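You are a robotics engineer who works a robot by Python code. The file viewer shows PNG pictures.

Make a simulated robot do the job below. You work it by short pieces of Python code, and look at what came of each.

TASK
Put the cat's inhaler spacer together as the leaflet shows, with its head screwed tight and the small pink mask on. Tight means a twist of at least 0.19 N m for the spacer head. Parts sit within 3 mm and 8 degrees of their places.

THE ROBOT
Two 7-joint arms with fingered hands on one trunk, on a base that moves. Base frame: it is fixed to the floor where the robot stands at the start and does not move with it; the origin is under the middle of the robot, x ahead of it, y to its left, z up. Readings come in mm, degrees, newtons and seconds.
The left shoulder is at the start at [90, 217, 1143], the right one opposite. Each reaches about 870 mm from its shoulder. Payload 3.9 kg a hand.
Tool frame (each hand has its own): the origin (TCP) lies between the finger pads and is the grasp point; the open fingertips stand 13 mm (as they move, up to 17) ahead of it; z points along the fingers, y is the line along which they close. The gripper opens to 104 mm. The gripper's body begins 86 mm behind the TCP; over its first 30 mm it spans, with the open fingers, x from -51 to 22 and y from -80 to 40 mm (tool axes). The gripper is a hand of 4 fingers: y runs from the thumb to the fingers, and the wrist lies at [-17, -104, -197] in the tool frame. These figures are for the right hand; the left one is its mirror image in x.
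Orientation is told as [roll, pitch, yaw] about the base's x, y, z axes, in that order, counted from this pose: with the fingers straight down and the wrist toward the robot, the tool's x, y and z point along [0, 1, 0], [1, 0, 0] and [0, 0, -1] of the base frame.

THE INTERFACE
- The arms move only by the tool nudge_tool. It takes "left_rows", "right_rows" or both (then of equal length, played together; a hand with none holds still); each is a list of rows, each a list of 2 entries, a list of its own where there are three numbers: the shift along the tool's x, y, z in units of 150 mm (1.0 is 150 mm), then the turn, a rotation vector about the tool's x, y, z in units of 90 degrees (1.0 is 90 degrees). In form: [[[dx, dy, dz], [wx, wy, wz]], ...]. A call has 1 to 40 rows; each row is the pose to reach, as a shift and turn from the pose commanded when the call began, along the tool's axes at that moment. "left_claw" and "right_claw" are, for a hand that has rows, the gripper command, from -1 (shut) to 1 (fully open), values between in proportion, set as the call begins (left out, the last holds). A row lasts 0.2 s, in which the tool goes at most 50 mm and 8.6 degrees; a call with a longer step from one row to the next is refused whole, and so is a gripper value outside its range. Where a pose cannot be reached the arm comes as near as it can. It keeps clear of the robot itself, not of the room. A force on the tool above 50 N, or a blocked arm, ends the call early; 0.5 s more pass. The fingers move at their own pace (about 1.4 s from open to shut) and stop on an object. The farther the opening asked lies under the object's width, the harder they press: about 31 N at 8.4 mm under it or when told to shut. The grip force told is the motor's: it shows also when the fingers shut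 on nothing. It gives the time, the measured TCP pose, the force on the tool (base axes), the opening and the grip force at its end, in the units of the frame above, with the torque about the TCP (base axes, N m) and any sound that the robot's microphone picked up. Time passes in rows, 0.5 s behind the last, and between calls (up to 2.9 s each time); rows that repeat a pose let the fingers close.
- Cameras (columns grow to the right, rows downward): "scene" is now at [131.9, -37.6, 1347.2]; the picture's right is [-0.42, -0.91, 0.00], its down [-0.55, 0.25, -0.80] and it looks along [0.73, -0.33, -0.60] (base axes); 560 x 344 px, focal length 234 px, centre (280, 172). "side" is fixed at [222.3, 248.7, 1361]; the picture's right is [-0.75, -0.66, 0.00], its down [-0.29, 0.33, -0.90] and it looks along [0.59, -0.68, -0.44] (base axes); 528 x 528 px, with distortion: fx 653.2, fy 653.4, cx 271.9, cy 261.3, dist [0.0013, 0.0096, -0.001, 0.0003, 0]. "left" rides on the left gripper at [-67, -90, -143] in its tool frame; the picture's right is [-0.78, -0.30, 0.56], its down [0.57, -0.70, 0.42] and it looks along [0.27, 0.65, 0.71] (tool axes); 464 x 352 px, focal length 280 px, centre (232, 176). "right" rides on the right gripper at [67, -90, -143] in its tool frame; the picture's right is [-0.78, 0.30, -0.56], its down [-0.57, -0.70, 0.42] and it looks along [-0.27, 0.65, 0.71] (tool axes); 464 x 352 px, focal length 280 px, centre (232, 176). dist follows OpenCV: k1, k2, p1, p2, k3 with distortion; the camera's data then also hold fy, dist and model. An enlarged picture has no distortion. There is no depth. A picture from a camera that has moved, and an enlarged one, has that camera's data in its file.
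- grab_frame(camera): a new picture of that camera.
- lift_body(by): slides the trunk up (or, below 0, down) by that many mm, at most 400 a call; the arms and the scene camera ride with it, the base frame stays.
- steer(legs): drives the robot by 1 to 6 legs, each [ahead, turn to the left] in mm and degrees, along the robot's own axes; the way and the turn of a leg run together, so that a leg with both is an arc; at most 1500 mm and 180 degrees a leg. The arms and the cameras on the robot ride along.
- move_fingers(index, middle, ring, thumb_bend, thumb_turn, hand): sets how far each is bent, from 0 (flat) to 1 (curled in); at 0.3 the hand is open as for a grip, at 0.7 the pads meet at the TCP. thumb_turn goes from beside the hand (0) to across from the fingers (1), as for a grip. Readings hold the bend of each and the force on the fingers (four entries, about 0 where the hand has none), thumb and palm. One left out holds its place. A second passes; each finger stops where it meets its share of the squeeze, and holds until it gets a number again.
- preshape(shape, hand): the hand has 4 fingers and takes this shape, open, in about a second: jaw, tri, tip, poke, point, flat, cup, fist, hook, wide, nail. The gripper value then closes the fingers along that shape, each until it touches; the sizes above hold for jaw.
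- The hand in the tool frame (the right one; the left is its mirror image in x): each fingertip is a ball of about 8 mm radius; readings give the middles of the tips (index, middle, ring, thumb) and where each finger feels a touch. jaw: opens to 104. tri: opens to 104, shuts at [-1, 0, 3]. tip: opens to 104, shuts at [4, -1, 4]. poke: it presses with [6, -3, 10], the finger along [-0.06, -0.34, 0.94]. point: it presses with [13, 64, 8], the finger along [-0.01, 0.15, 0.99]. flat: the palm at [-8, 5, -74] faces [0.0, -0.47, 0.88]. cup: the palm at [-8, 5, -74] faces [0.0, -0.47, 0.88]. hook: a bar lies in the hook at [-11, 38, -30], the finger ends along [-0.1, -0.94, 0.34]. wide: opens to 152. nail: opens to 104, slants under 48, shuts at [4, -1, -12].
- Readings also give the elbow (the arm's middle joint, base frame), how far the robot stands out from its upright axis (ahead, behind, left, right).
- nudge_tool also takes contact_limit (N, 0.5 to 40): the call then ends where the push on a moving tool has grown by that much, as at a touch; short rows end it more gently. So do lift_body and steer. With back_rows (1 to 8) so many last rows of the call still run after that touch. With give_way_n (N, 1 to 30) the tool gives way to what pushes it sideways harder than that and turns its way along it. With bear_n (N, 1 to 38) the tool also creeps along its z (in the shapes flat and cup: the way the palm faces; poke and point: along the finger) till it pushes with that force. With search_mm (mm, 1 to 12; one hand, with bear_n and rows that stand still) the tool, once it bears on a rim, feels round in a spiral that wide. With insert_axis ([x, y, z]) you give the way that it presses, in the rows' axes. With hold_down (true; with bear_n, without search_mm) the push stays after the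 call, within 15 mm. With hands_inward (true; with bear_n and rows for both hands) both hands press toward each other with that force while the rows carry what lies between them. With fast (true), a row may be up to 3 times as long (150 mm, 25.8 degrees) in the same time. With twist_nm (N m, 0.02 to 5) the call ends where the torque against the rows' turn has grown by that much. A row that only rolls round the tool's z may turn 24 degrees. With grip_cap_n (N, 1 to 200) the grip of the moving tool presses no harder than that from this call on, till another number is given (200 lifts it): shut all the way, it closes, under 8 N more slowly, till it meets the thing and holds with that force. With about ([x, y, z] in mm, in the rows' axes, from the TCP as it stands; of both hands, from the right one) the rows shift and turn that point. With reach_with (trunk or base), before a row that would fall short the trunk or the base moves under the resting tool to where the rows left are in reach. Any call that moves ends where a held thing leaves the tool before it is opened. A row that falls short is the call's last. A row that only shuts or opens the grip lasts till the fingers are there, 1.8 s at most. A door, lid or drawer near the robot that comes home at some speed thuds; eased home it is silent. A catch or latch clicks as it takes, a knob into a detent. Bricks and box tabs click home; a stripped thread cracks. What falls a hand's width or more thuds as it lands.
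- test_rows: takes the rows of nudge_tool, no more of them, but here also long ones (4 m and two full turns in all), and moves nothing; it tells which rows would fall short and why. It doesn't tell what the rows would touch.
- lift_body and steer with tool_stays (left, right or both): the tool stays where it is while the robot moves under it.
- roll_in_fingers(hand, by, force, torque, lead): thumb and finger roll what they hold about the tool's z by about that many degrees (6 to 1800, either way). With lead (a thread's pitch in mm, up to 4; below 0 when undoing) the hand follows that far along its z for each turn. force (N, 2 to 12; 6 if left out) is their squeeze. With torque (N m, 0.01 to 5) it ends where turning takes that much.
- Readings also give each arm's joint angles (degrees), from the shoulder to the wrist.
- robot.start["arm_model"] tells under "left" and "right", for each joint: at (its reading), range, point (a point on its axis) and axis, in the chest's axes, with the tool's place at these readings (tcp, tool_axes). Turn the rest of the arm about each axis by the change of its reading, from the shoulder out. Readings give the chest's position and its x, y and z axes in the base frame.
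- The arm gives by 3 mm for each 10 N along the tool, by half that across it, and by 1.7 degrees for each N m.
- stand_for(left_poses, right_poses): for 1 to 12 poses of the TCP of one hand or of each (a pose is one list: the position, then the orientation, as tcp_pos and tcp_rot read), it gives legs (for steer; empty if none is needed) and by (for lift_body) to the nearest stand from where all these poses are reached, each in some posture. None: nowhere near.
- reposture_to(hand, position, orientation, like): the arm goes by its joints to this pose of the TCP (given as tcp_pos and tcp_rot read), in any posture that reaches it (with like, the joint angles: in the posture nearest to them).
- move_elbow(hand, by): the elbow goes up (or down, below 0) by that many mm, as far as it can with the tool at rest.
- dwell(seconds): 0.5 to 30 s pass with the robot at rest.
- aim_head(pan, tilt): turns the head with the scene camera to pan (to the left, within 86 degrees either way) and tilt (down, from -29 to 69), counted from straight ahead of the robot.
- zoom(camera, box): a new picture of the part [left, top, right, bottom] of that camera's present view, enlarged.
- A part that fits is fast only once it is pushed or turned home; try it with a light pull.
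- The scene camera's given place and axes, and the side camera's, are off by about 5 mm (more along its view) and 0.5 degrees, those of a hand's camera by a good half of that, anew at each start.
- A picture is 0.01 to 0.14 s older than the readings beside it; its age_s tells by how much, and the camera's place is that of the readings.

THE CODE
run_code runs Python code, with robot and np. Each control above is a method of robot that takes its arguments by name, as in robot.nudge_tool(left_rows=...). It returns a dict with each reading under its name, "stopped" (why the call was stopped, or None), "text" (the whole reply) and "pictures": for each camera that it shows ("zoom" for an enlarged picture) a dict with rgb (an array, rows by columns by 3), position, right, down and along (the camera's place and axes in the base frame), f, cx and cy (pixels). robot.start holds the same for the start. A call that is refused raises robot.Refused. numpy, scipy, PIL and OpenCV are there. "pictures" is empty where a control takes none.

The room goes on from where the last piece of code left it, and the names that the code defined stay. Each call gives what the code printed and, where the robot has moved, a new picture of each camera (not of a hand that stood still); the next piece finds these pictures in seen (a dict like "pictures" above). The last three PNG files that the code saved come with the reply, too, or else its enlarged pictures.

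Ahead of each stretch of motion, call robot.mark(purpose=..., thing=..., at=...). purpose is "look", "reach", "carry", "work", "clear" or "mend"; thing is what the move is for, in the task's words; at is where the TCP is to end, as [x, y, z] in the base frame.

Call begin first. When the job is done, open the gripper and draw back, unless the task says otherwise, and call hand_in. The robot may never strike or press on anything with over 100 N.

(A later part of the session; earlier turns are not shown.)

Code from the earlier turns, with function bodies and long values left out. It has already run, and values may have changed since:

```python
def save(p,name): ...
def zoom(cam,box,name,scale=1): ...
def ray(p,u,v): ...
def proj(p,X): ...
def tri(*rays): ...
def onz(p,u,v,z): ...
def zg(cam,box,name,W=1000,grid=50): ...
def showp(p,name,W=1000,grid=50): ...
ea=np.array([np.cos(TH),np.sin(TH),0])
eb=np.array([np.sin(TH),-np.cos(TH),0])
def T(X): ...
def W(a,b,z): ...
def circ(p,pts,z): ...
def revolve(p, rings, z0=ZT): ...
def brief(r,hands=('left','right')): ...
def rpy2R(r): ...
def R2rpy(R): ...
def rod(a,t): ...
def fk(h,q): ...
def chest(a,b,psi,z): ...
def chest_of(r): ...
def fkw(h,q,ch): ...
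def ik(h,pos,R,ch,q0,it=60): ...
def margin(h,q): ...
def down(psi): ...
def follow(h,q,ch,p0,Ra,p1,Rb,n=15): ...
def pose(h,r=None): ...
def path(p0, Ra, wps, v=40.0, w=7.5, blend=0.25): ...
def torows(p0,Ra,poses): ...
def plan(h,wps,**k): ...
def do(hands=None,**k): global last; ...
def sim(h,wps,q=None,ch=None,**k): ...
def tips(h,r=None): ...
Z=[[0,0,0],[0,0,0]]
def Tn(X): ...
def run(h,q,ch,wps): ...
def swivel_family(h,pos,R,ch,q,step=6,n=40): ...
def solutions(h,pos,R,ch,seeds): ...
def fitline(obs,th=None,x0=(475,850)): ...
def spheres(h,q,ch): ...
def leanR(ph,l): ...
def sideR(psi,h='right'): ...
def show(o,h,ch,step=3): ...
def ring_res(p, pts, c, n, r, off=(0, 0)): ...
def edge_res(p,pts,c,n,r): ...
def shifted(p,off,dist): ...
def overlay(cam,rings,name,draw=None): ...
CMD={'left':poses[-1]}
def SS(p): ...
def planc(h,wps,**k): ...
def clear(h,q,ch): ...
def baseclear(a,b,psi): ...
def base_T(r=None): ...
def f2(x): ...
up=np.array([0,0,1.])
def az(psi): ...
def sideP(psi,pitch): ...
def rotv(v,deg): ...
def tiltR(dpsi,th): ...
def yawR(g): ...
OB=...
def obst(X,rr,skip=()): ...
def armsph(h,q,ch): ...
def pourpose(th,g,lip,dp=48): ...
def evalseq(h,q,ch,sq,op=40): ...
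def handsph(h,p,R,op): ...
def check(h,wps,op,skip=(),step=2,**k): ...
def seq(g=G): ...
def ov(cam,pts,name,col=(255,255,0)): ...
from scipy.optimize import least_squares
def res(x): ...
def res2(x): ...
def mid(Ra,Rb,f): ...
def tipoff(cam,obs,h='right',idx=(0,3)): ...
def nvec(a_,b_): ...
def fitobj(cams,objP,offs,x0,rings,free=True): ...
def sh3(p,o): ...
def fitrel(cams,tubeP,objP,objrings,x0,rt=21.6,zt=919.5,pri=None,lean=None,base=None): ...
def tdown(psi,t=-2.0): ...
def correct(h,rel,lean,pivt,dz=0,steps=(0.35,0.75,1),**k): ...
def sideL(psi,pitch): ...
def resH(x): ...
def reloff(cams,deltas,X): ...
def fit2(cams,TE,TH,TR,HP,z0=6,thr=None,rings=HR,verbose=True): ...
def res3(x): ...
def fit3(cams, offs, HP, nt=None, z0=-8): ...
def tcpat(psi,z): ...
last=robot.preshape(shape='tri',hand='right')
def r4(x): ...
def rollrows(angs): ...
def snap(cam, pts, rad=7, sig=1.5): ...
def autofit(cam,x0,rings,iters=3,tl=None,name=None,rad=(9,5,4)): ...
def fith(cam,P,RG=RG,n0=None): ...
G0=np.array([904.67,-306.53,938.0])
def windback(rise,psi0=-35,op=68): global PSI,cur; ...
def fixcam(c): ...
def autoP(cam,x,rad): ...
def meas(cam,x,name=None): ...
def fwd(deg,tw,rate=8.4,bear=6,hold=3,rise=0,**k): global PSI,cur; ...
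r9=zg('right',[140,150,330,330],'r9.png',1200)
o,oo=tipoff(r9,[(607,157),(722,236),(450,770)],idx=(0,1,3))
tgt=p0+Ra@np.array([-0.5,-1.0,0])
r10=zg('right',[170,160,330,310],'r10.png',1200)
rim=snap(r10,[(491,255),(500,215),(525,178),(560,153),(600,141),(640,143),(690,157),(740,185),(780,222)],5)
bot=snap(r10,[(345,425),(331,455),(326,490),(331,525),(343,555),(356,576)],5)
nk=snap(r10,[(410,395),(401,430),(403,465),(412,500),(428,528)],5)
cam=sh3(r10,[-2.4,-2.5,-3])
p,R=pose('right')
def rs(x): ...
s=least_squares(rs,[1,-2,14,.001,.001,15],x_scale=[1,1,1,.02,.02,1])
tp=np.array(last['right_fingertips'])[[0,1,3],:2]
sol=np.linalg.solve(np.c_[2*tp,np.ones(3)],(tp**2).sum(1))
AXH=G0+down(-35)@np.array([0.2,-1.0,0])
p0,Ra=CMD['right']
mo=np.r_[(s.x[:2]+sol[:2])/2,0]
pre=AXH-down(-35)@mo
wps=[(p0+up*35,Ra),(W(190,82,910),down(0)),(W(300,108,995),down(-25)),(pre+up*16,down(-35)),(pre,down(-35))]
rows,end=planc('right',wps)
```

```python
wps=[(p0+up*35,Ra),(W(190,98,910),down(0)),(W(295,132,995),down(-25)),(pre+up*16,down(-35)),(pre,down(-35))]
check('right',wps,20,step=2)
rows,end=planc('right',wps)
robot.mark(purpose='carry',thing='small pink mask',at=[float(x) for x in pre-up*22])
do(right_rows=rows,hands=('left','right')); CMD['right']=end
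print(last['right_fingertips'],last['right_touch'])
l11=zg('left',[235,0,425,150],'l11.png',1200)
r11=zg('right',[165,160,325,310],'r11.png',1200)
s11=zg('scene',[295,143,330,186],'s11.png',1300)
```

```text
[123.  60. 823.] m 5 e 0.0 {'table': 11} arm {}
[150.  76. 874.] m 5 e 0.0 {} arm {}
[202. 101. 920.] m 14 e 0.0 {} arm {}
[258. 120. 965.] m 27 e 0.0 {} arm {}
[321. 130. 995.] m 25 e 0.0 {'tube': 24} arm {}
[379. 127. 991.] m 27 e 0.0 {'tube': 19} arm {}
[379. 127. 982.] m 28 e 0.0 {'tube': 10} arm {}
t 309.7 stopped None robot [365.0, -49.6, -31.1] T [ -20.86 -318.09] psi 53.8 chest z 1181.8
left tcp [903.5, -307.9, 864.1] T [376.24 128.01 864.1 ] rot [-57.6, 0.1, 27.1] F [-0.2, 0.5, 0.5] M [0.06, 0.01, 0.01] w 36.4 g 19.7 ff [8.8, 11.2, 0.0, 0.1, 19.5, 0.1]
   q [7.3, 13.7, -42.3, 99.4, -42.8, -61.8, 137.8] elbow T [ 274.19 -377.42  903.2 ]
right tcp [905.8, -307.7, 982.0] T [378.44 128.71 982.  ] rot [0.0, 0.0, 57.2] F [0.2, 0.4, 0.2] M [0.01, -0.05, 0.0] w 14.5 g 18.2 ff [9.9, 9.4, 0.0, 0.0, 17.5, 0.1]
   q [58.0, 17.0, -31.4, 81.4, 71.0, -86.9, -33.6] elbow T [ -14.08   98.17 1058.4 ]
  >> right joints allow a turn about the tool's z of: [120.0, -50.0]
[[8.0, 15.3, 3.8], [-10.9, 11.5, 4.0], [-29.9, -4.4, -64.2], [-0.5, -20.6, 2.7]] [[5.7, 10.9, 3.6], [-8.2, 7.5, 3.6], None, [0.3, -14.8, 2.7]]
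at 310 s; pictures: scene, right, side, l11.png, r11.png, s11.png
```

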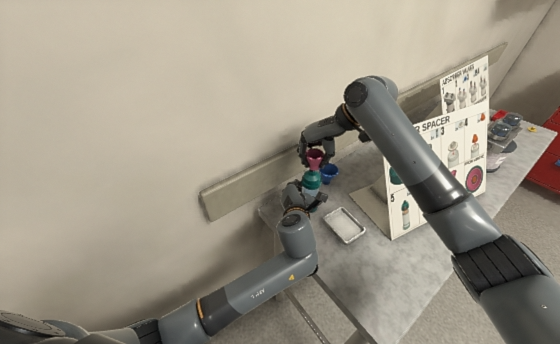

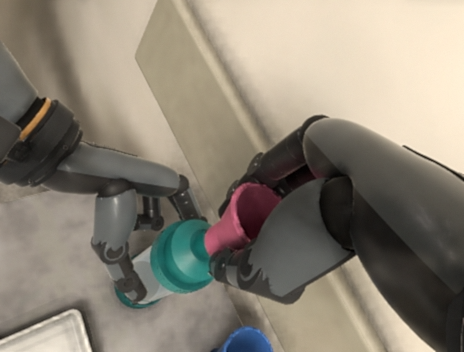

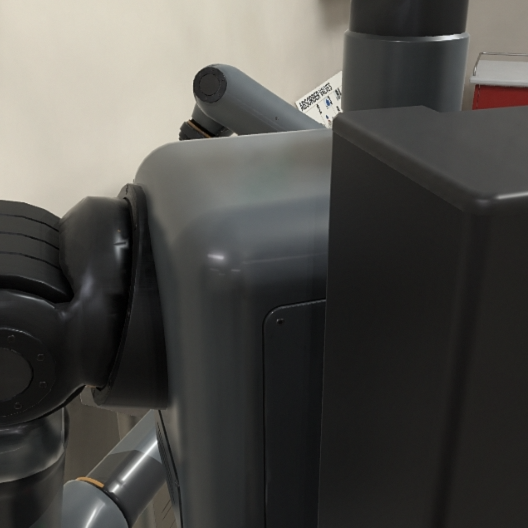

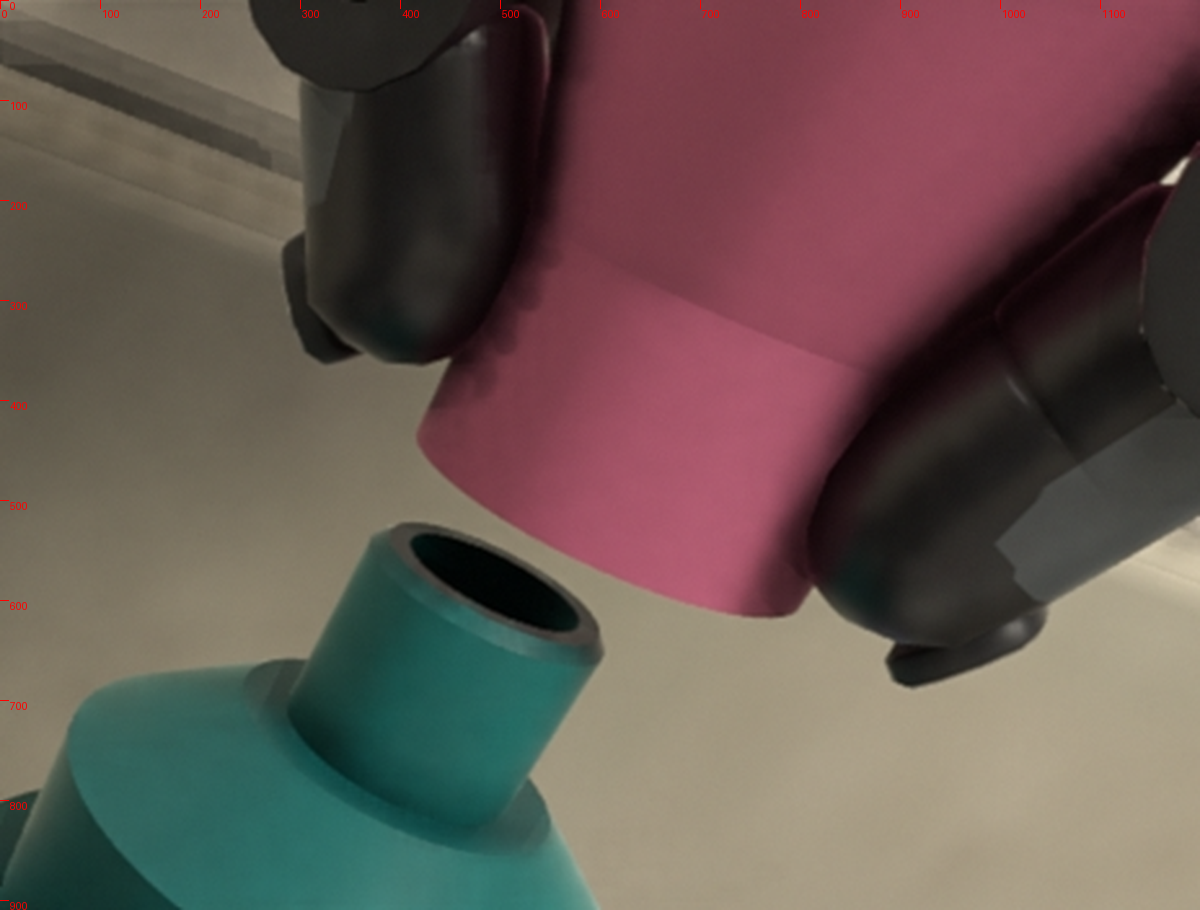

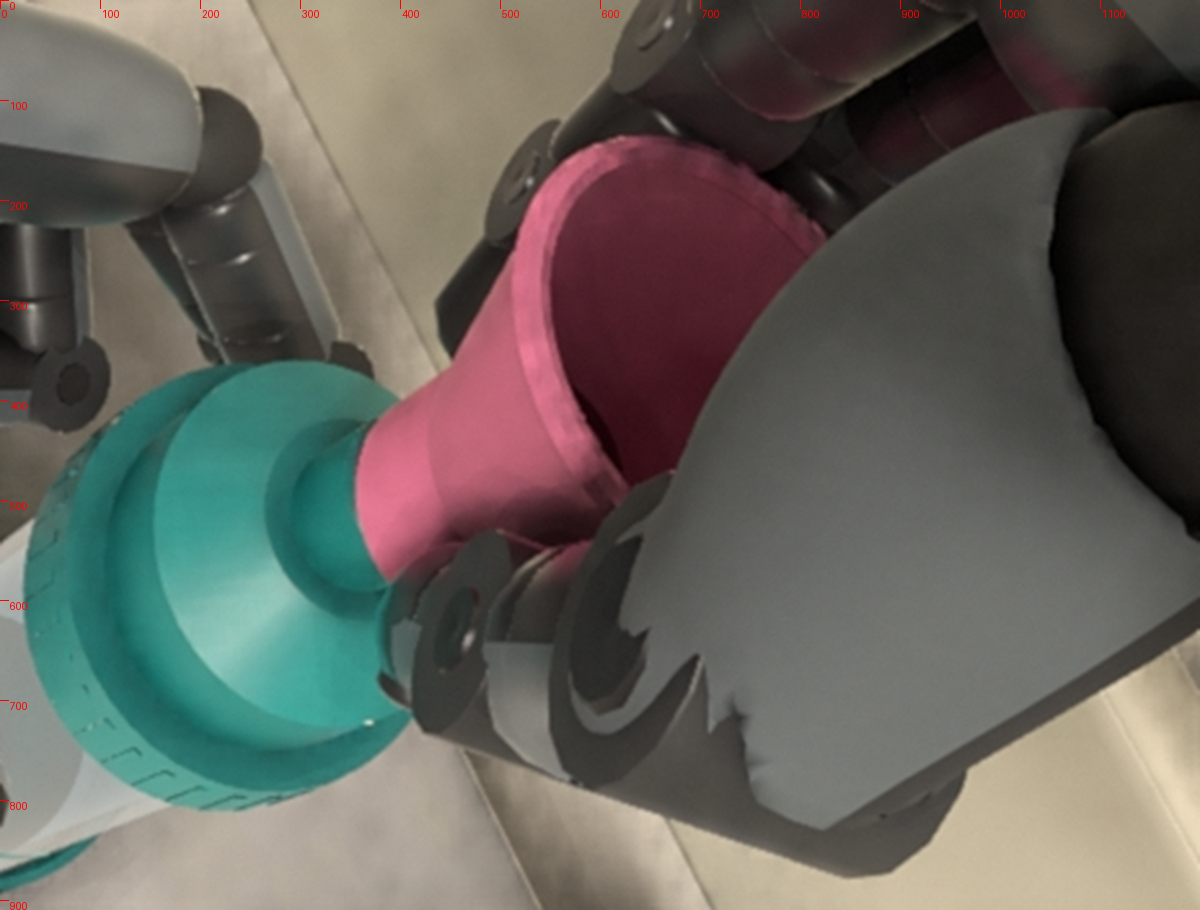

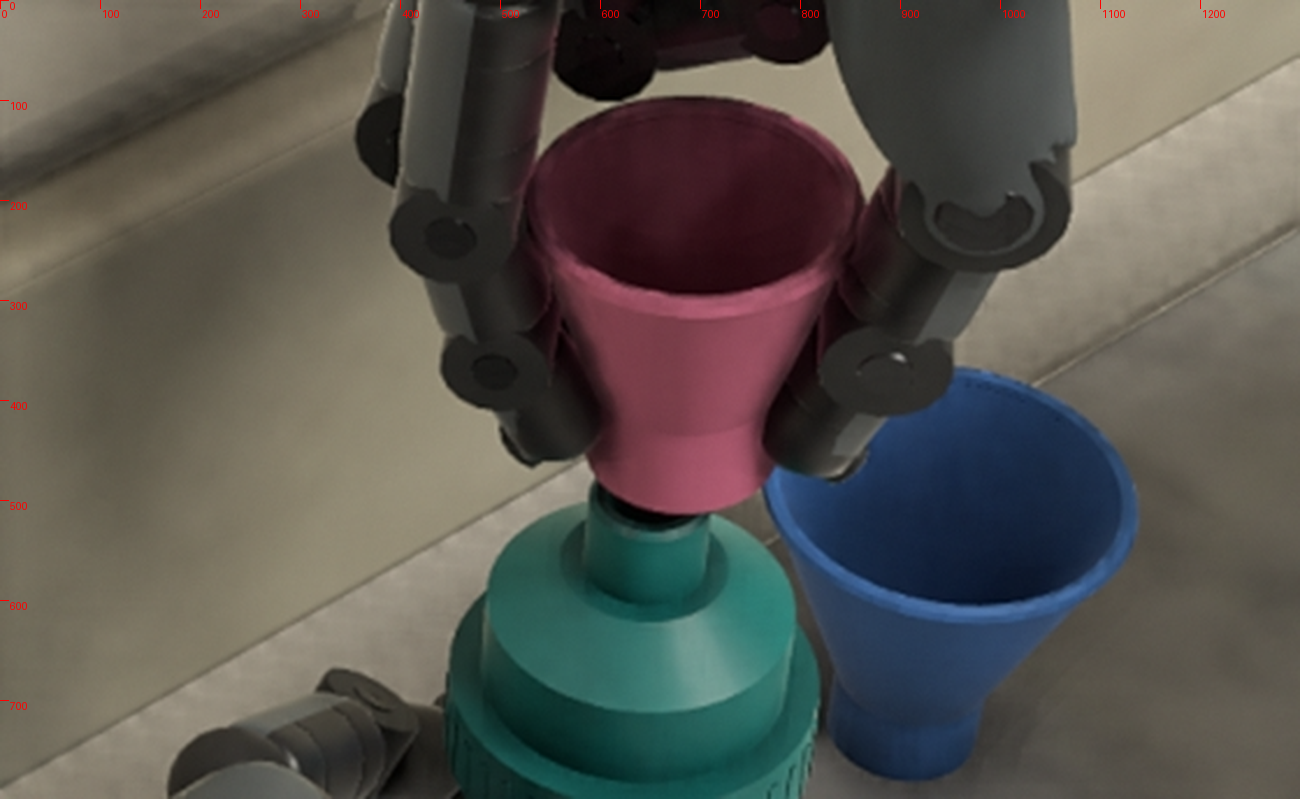

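```python
RGH={'sb':(0,27.52),'bt':(29.53,22.58),'sp':(37.2,8.9),'hole':(51.5,6.03)}
HPs=[dict(sp=[(289,712),(300,740),(330,775),(370,802),(420,822),(465,829)],hole=[(411,550),(430,575),(470,603),(520,625),(560,632),(578,620),(560,590),(520,562),(470,541),(430,533)],bt=[(72,760),(90,810),(130,865),(165,897)]),
     dict(bt=[(370,380),(330,364),(290,360),(240,373),(190,415),(162,470),(155,520),(165,585),(200,650),(250,698),(300,722),(340,727)],sb=[(42,510),(26,570),(28,630),(50,700),(95,760),(160,798),(210,810)],sp=[(305,470),(292,510),(300,550),(330,580),(365,591)]),
     dict(bt=[(495,640),(530,680),(580,703),(640,713),(700,706),(750,685),(785,648)],sp=[(587,568),(600,588),(625,601),(650,605),(680,599),(703,580)])]
MPs=[dict(b=[(422,452),(440,475),(490,510),(560,553),(630,585),(700,608),(760,617),(785,614)],n=[(580,252),(640,281),(700,308),(770,338),(840,362)]),
     dict(r=[(522,220),(548,178),(590,146),(640,135),(690,142),(740,163),(790,200),(815,228)],b=[(370,430),(359,460),(356,495),(363,535),(378,570)],n=[(434,410),(430,450),(434,485),(445,515)]),
     dict(r=[(550,150),(590,119),(640,101),(695,96),(750,104),(800,125),(845,165)],b=[(595,474),(610,493),(640,508),(680,514),(720,509),(750,495),(768,475)],n=[(640,430),(665,435),(690,436),(720,433)])]
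cams=[l11,r11,s11]
for c,H,M in zip(cams,HPs,MPs):
    for D in(H,M):
        for k in D: D[k]=snap(c,D[k],5)
def fitm(cams,HPs,MPs,z0=59,dims=None):
    nc=len(cams); c0=W(377,127.6,908.5)
    def res(x):
        nh=nvec(x[5],x[6]); top=c0+nh*51.5; cm=top+x[0]*ea+x[1]*eb+x[2]*up; n=nvec(x[3],x[4]); r=[]
        RM={'b':(0,x[7]),'n':(x[8],x[7]),'r':(x[9],x[10])}
        for i,c in enumerate(cams):
            c=sh3(c,x[11+3*i:14+3*i])
            for k,p_ in HPs[i].items(): r+=ring_res(c,p_,c0+nh*RGH[k][0],nh,RGH[k][1])
            for k,p_ in MPs[i].items(): r+=ring_res(c,p_,cm+n*RM[k][0],n,RM[k][1])
        d=np.array([13.4,15,46.3,23]) if dims is None else dims
        return np.r_[r,x[11:]*0.02,(x[7:11]-d)*(0.1 if dims is None else 3)]
    X0=np.r_[.1,.1,z0-51.5,.001,.001,.001,.001,13.4,15,46.3,23,np.full(3*nc,.1)]
    s=least_squares(res,X0,x_scale=np.r_[1,1,1,.02,.02,.02,.02,np.ones(4+3*nc)],jac='3-point',loss='soft_l1',f_scale=0.2); x=s.x
    sd=np.sqrt(np.diag(np.linalg.pinv(s.jac.T@s.jac)*np.mean(s.fun**2)))
    print('rel to spigot top',x[:3].round(2),'+-',sd[:3].round(2),'mask lean',np.degrees(x[3:5]).round(1),'head lean',np.degrees(x[5:7]).round(1),'+-',np.degrees(sd[3:7]).round(1),'dims',x[7:11].round(2),'offs',x[11:].round(1),'rms',np.sqrt(np.mean(s.fun**2)).round(2),np.abs(s.fun).max().round(2))
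    return x
xm=fitm(cams,HPs,MPs)
_=fitm(cams[:2],HPs[:2],MPs[:2]); _=fitm(cams[1:],HPs[1:],MPs[1:]); _=fitm(cams[::2],HPs[::2],MPs[::2])
```

```text
rel to spigot top [-0.36  4.76  6.73] +- [0.31 0.28 0.18] mask lean [ 1.6 -3.3] head lean [ 1.  -1.2] +- [0.5 0.4 0.3 0.3] dims [13.92 14.85 45.01 23.04] offs [-2.7  0.6  4.1 -2.  -0.4 -0.3 -0.5  1.2 11.5] rms 0.2 1.06
rel to spigot top [-0.2   4.95  6.81] +- [0.47 0.37 0.21] mask lean [ 1.5 -3.3] head lean [ 1.  -1.3] +- [0.6 0.7 0.2 0.3] dims [14.13 14.81 44.79 23.24] offs [-2.8  0.6  4.  -2.  -0.4 -0.3] rms 0.19 0.66
rel to spigot top [-0.25  4.82  6.3 ] +- [0.34 0.3  0.4 ] mask lean [ 1.3 -3.5] head lean [ 1.  -1.3] +- [0.6 0.5 0.3 0.3] dims [13.79 15.17 45.44 22.88] offs [-2.  -0.4 -0.2 -0.4  1.3 12.3] rms 0.2 1.04
rel to spigot top [-1.    4.16  6.58] +- [0.48 0.44 0.24] mask lean [ 2.6 -2.5] head lean [ 0.3 -1.9] +- [0.8 0.8 0.8 0.8] dims [13.48 14.71 45.6  22.53] offs [-3.2  0.9  3.4 -0.2  1.9 13.4] rms 0.18 1.03
at 310 s; pictures: none, as the robot has not moved
```

```python
correct('right',[-0.3,4.5],[0.6,-2.0],[0,-2.7,14],dz=4.2)
l12=zg('left',[235,0,425,150],'l12.png',1200)
r12=zg('right',[165,160,325,310],'r12.png',1200)
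s12=zg('scene',[295,143,330,186],'s12.png',1300)
```

```text
t 310.9 stopped None robot [365.0, -49.7, -31.1] T [ -20.9 -318. ] psi 53.8 chest z 1181.8
right tcp [904.5, -302.3, 978.5] T [379.33 123.23 978.5 ] rot [1.2, -1.3, 57.1] F [-0.4, -0.6, -0.4] M [0.0, 0.01, 0.03] w 14.5 g 17.9 ff [10.0, 9.5, 0.0, 0.0, 17.4, 0.1]
   q [56.9, 16.7, -30.8, 81.6, 71.9, -86.5, -33.5] elbow T [ -12.94   97.02 1056.  ]
  >> right joints allow a turn about the tool's z of: [120.0, -50.0]
at 311 s; pictures: scene, right, side, l12.png, r12.png, s12.png
```

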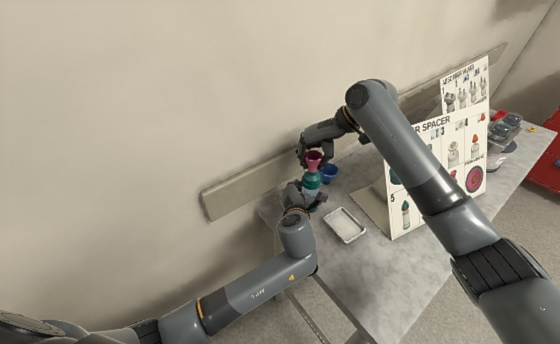

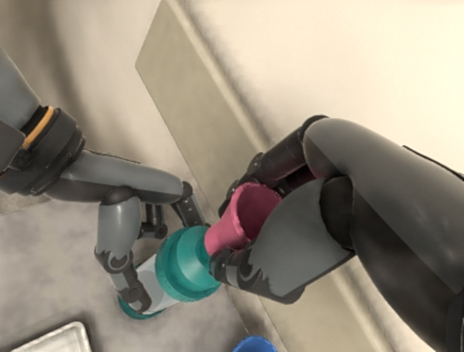

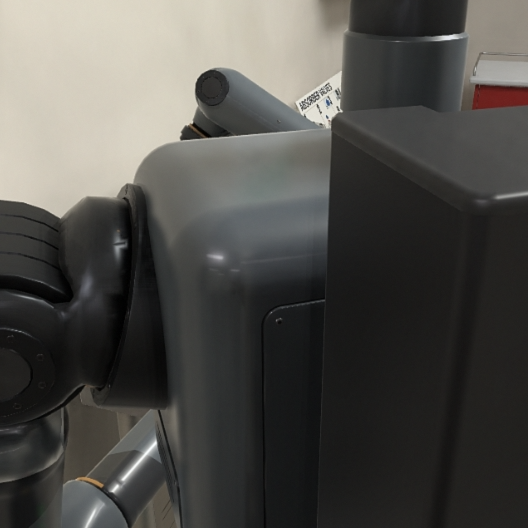

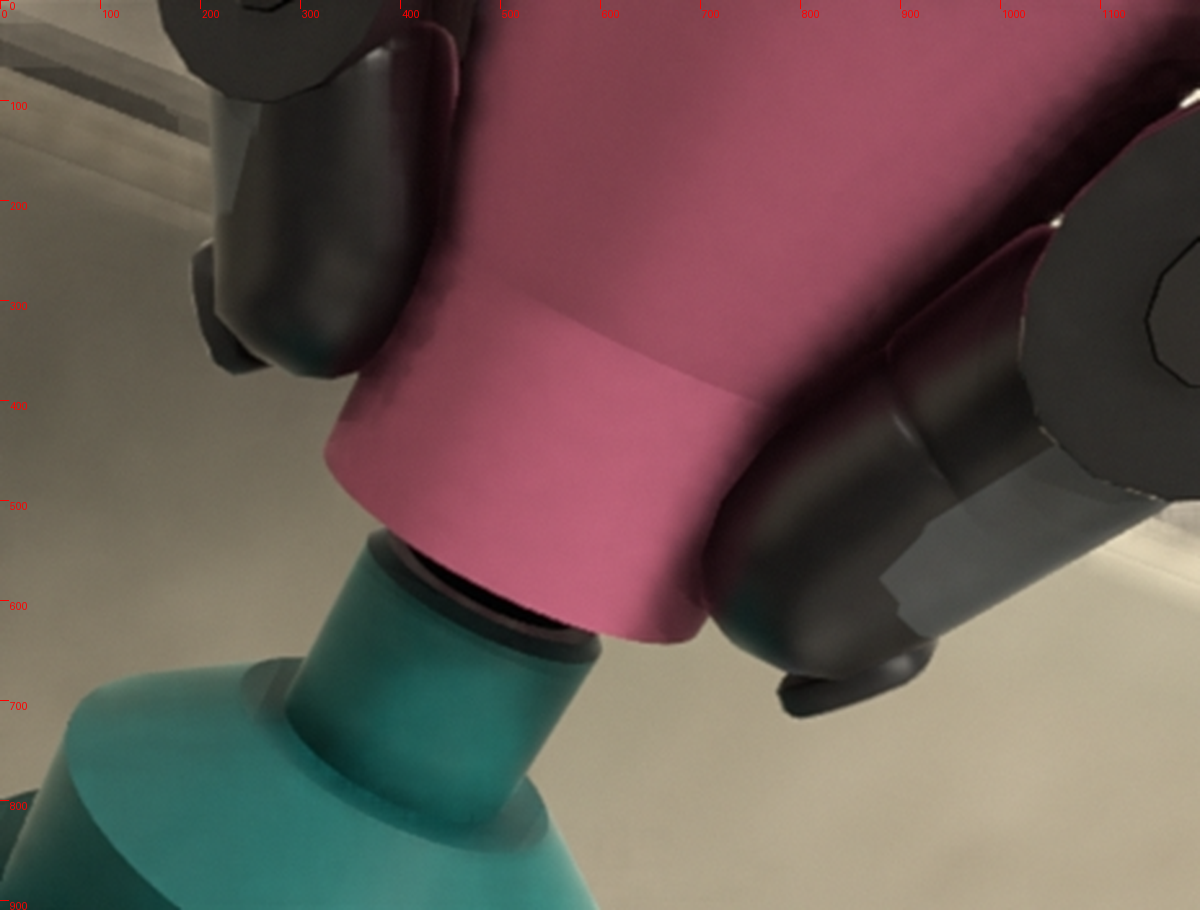

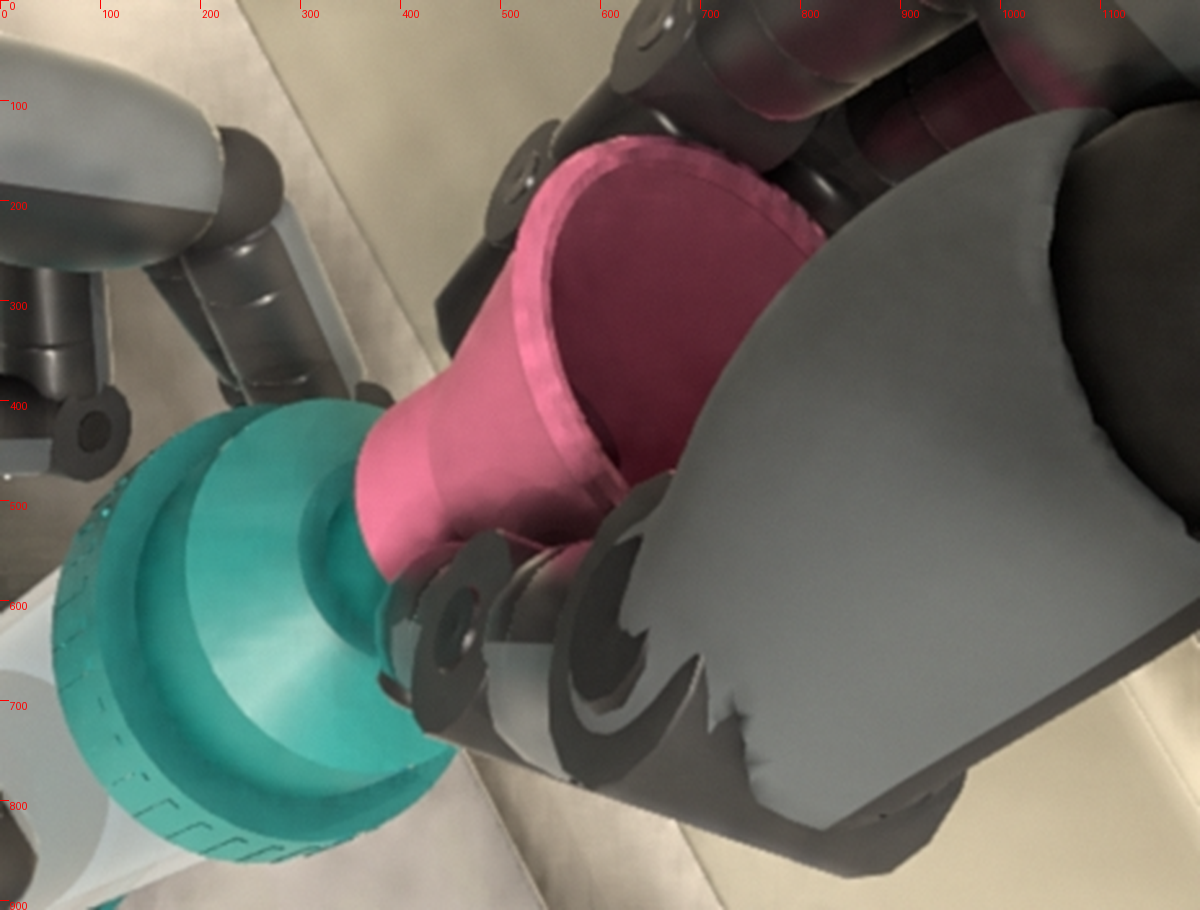

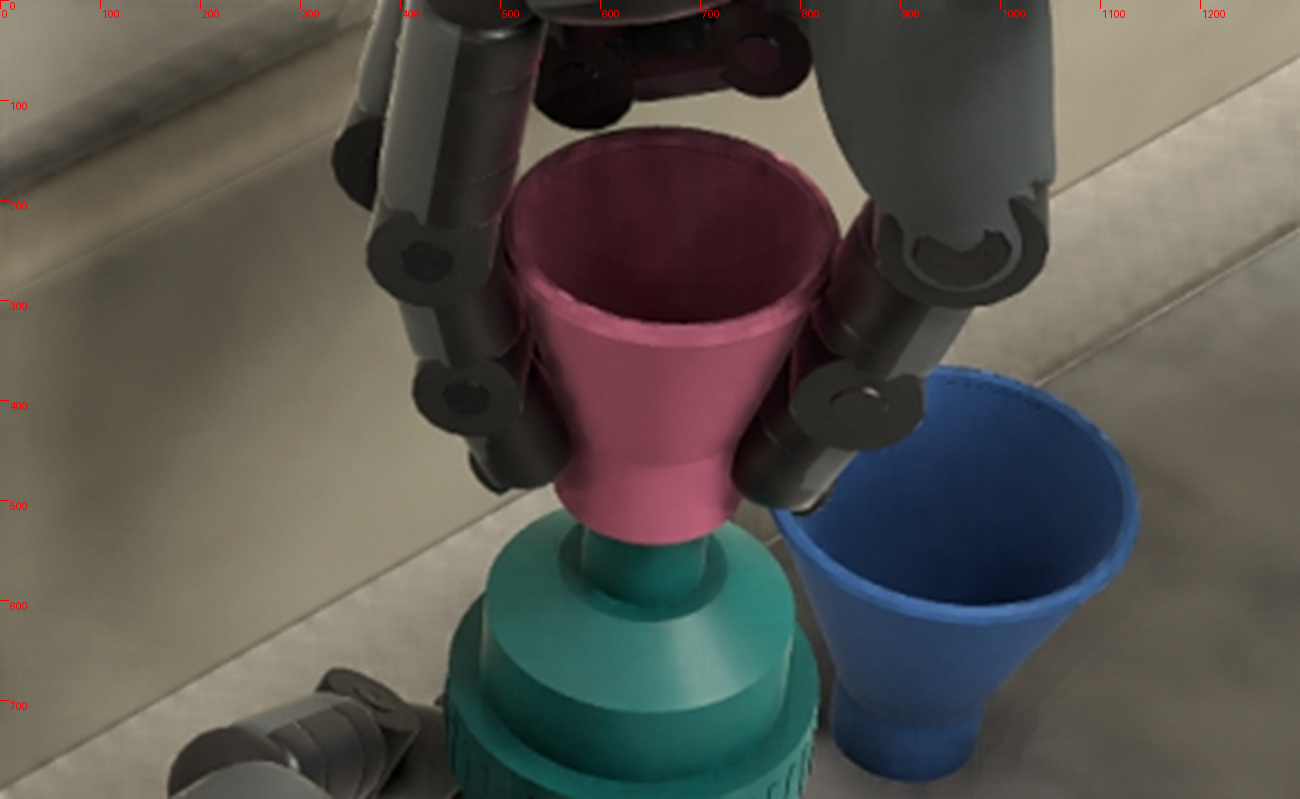

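```python
H2=[dict(sp=HPs[0]['sp'],bt=HPs[0]['bt'],hole=[(412,552),(430,575),(470,603),(520,625),(545,630)]),
    dict(bt=[(375,406),(330,399),(280,407),(230,443),(197,500),(186,570),(197,635),(232,700),(285,748),(340,769),(380,772)],sb=[(70,545),(55,605),(54,670),(75,745),(120,808),(185,850),(240,862)],sp=[(338,512),(325,550),(330,590),(355,623)]),
    dict(bt=HPs[2]['bt'],sp=HPs[2]['sp'])]
M2=[dict(b=[(328,470),(348,497),(390,531),(460,575),(530,610),(600,634),(660,644),(688,641)],n=[(490,280),(550,311),(610,342),(680,376),(750,404)]),
    MPs[1].copy(),
    dict(r=[(525,178),(565,148),(615,130),(670,126),(725,134),(775,155),(820,197)],b=[(560,500),(577,521),(607,537),(647,544),(687,540),(717,526),(735,507)],n=[(610,458),(635,463),(660,465),(690,462)])]
cams2=[l12,r12,s12]
for c,H,M in zip(cams2,H2,M2):
    for D in(H,M):
        for k in D: D[k]=snap(c,D[k],6)
xm2=fitm(cams2,H2,M2,z0=54,dims=xm[7:11])
```

```text
rel to spigot top [ 0.09 -0.66  3.34] +- [0.27 0.28 0.23] mask lean [ 0.8 -1.3] head lean [ 0.8 -1.3] +- [0.5 0.4 0.4 0.4] dims [13.9  14.88 44.99 23.03] offs [-2.3  1.   4.1 -1.8  0.3 -1.1  0.2  1.5 12.7] rms 0.26 1.07
at 311 s; pictures: none, as the robot has not moved
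```

```python
p0,Ra=CMD['right']; n=nvec(np.radians(0.7),np.radians(-1.2))
sh=[float(x) for x in Ra.T@(0.45*eb)/150]
robot.mark(purpose='work',thing='small pink mask',at=[float(x) for x in p0-n*17.6])
do(right_rows=[[sh,[0,0,0]]]*10,bear_n=15,insert_axis=[float(x) for x in Ra.T@(-n)],right_claw=-1,grip_cap_n=22,hands=('left','right'))
print(last['right_fingertips'],last['right_touch'])
l13=zg('left',[215,10,405,180],'l13.png',1200)
s13=zg('scene',[295,143,330,186],'s13.png',1300)
```

```text
t 313.4 stopped None robot [365.0, -49.7, -31.1] T [ -20.9 -318. ] psi 53.8 chest z 1182.4
left tcp [903.1, -307.5, 863.9] T [376.03 127.49 863.9 ] rot [-57.8, -0.2, 27.1] F [2.1, 0.1, 0.6] M [0.07, 0.0, 0.01] w 36.7 g 20.5 ff [9.0, 12.5, 0.0, 0.1, 18.3, 0.0]
   q [7.3, 13.8, -42.3, 99.3, -42.7, -61.7, 137.9] elbow T [ 274.19 -377.42  903.2 ]
right tcp [905.5, -302.2, 960.0] T [380.29 123.52 960.  ] rot [0.9, -1.7, 57.0] F [-1.7, -0.3, 14.5] M [0.0, -0.03, -0.04] w 14.5 g 21.6 ff [13.5, 12.2, 0.0, 0.0, 24.6, 0.1]
   q [55.3, 16.4, -31.6, 81.1, 71.0, -84.7, -35.2] elbow T [ -19.77   94.16 1047.9 ]
  >> right joints allow a turn about the tool's z of: [130.0, -50.0]
  >> heard: snap
[[7.5, 14.1, 4.5], [-10.9, 11.5, 4.0], [-29.9, -4.4, -64.2], [-0.5, -20.6, 2.7]] [[6.2, 9.5, 4.3], [-6.9, 8.1, 5.8], None, [0.2, -15.2, 3.1]]
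at 313 s; pictures: scene, right, side, l13.png, s13.png
```

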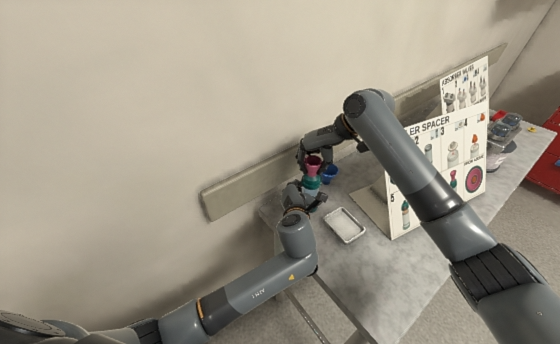

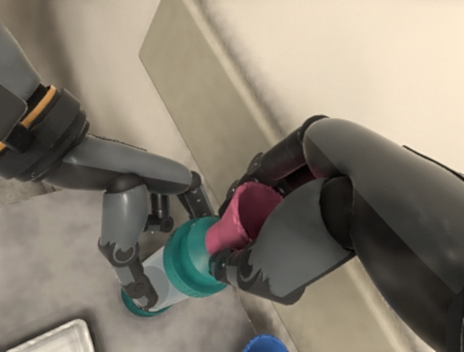

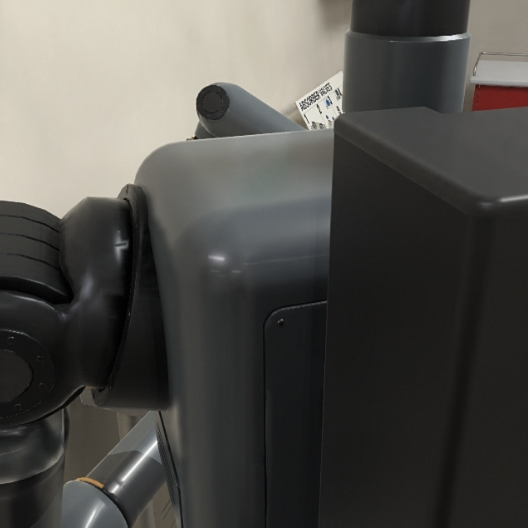

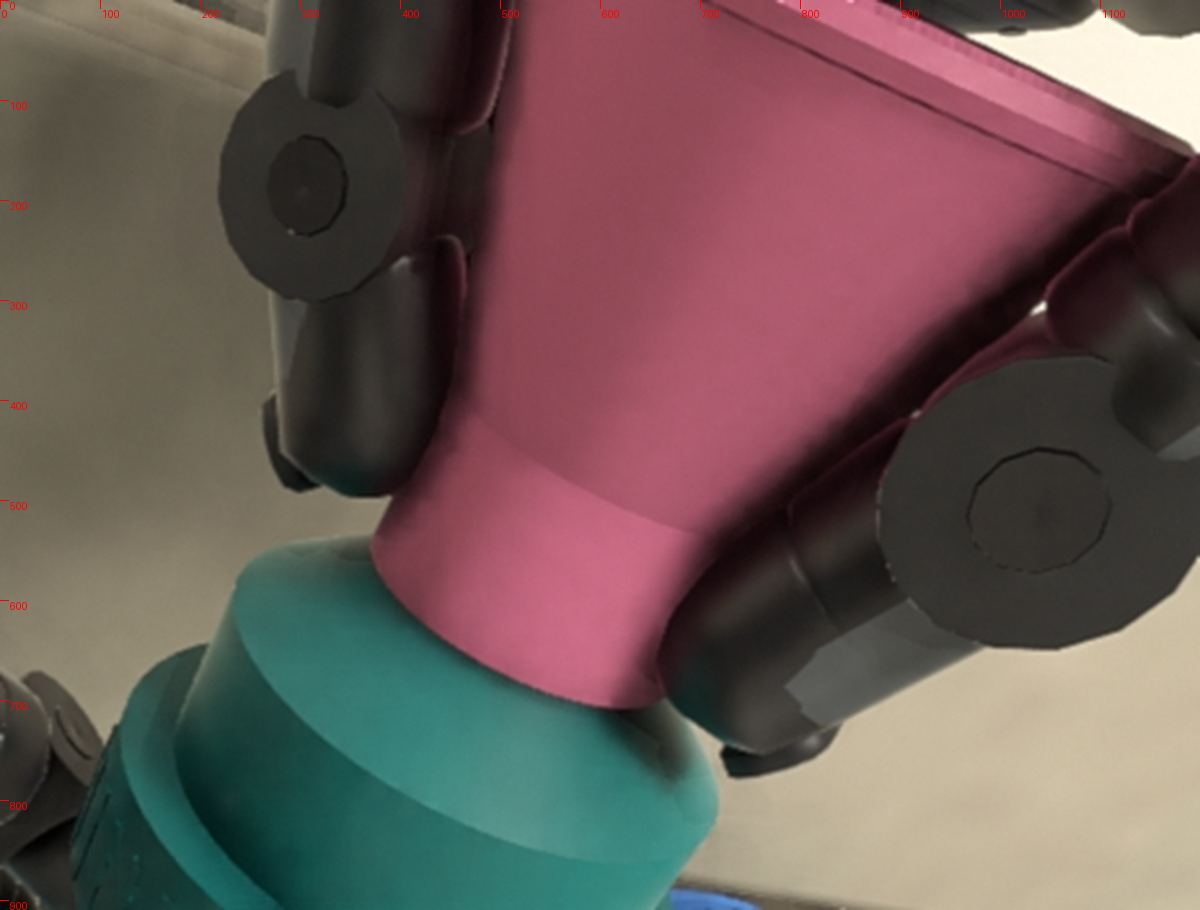

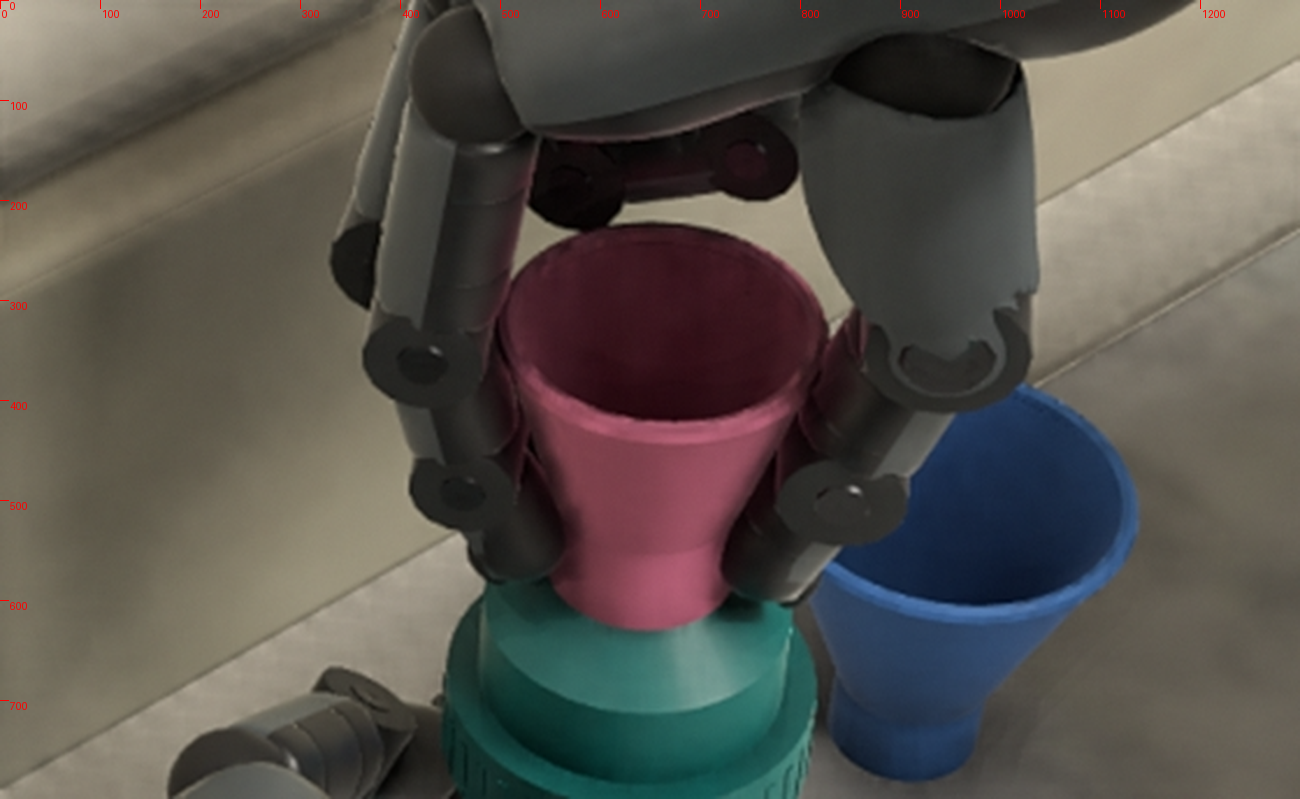

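```python
pL,RL=CMD['left']
wl=[(pL-az(85)*45+up*8,RL),(pL-az(85)*125+up*45,RL)]
check('left',wl,78,step=1)
rowsL,endL=planc('left',wl,v=30); rowsL=[Z,Z,Z]+rowsL
_,Ra=CMD['right']; nL=len(rowsL)
hs=[3,6,8]+[8]*(nL-6)+[10,12.5,14]
rowsR=[[[float(x) for x in Ra.T@(up*h)/150],[0,0,0]] for h in hs]
base_before=zg('right',[100,270,190,330],'b0.png',1000)
robot.mark(purpose='work',thing='inhaler spacer (light pull on the mask; left hand lets go)',at=[float(x) for x in pose('right')[0]+up*5])
do(left_rows=rowsL,right_rows=rowsR,left_claw=78/52-1); CMD['left']=endL
l14=zg('left',[150,60,330,330],'l14.png',1300)
s14=zg('scene',[285,143,345,225],'s14.png',1400)
```

```text
[376. 120. 865.] m 34 e 0.0 {'tube': 11, 'wall': 35, 'table': 43, 'tray': 44} arm {}
[375.  96. 870.] m 35 e 0.0 {'tube': 17, 'wall': 36} arm {}
[373.  65. 881.] m 31 e 0.0 {'tube': 37, 'wall': 39} arm {}
[370.  35. 894.] m 24 e 0.0 {'wall': 42} arm {}
[368.  13. 905.] m 19 e 0.0 {'wall': 44} arm {}
[368.   5. 908.] m 18 e 0.0 {} arm {}
[368.   5. 908.] m 18 e 0.0 {} arm {}
t 315.9 stopped None robot [365.1, -49.7, -31.1] T [ -20.81 -317.96] psi 53.8 chest z 1182.5
left tcp [847.7, -198.7, 908.3] T [366.91   5.74 908.3 ] rot [-57.7, 0.1, 27.1] F [-0.1, 0.1, -0.1] M [-0.03, 0.0, 0.0] w 79.5 g 0.1 ff [0.0, 0.1, 0.1, 0.0, 0.1, 0.0]
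   q [-11.6, 26.0, -41.6, 127.1, -43.8, -64.9, 132.7] elbow T [ 263.86 -494.48  914.3 ]
right tcp [905.6, -302.6, 966.1] T [380.23 123.93 966.1 ] rot [1.3, -1.5, 57.0] F [0.0, -0.4, -0.9] M [-0.01, 0.0, 0.03] w 14.4 g 22.0 ff [13.4, 11.0, 0.1, 0.1, 21.3, 0.0]
   q [56.0, 16.5, -31.3, 81.1, 71.4, -85.6, -34.5] elbow T [ -20.8    93.52 1049.5 ]
  >> left joints allow a turn about the tool's z of: [220.0, -60.0]
  >> right joints allow a turn about the tool's z of: [130.0, -50.0]
at 316 s; pictures: scene, right, left, side, b0.png, l14.png, s14.png
```

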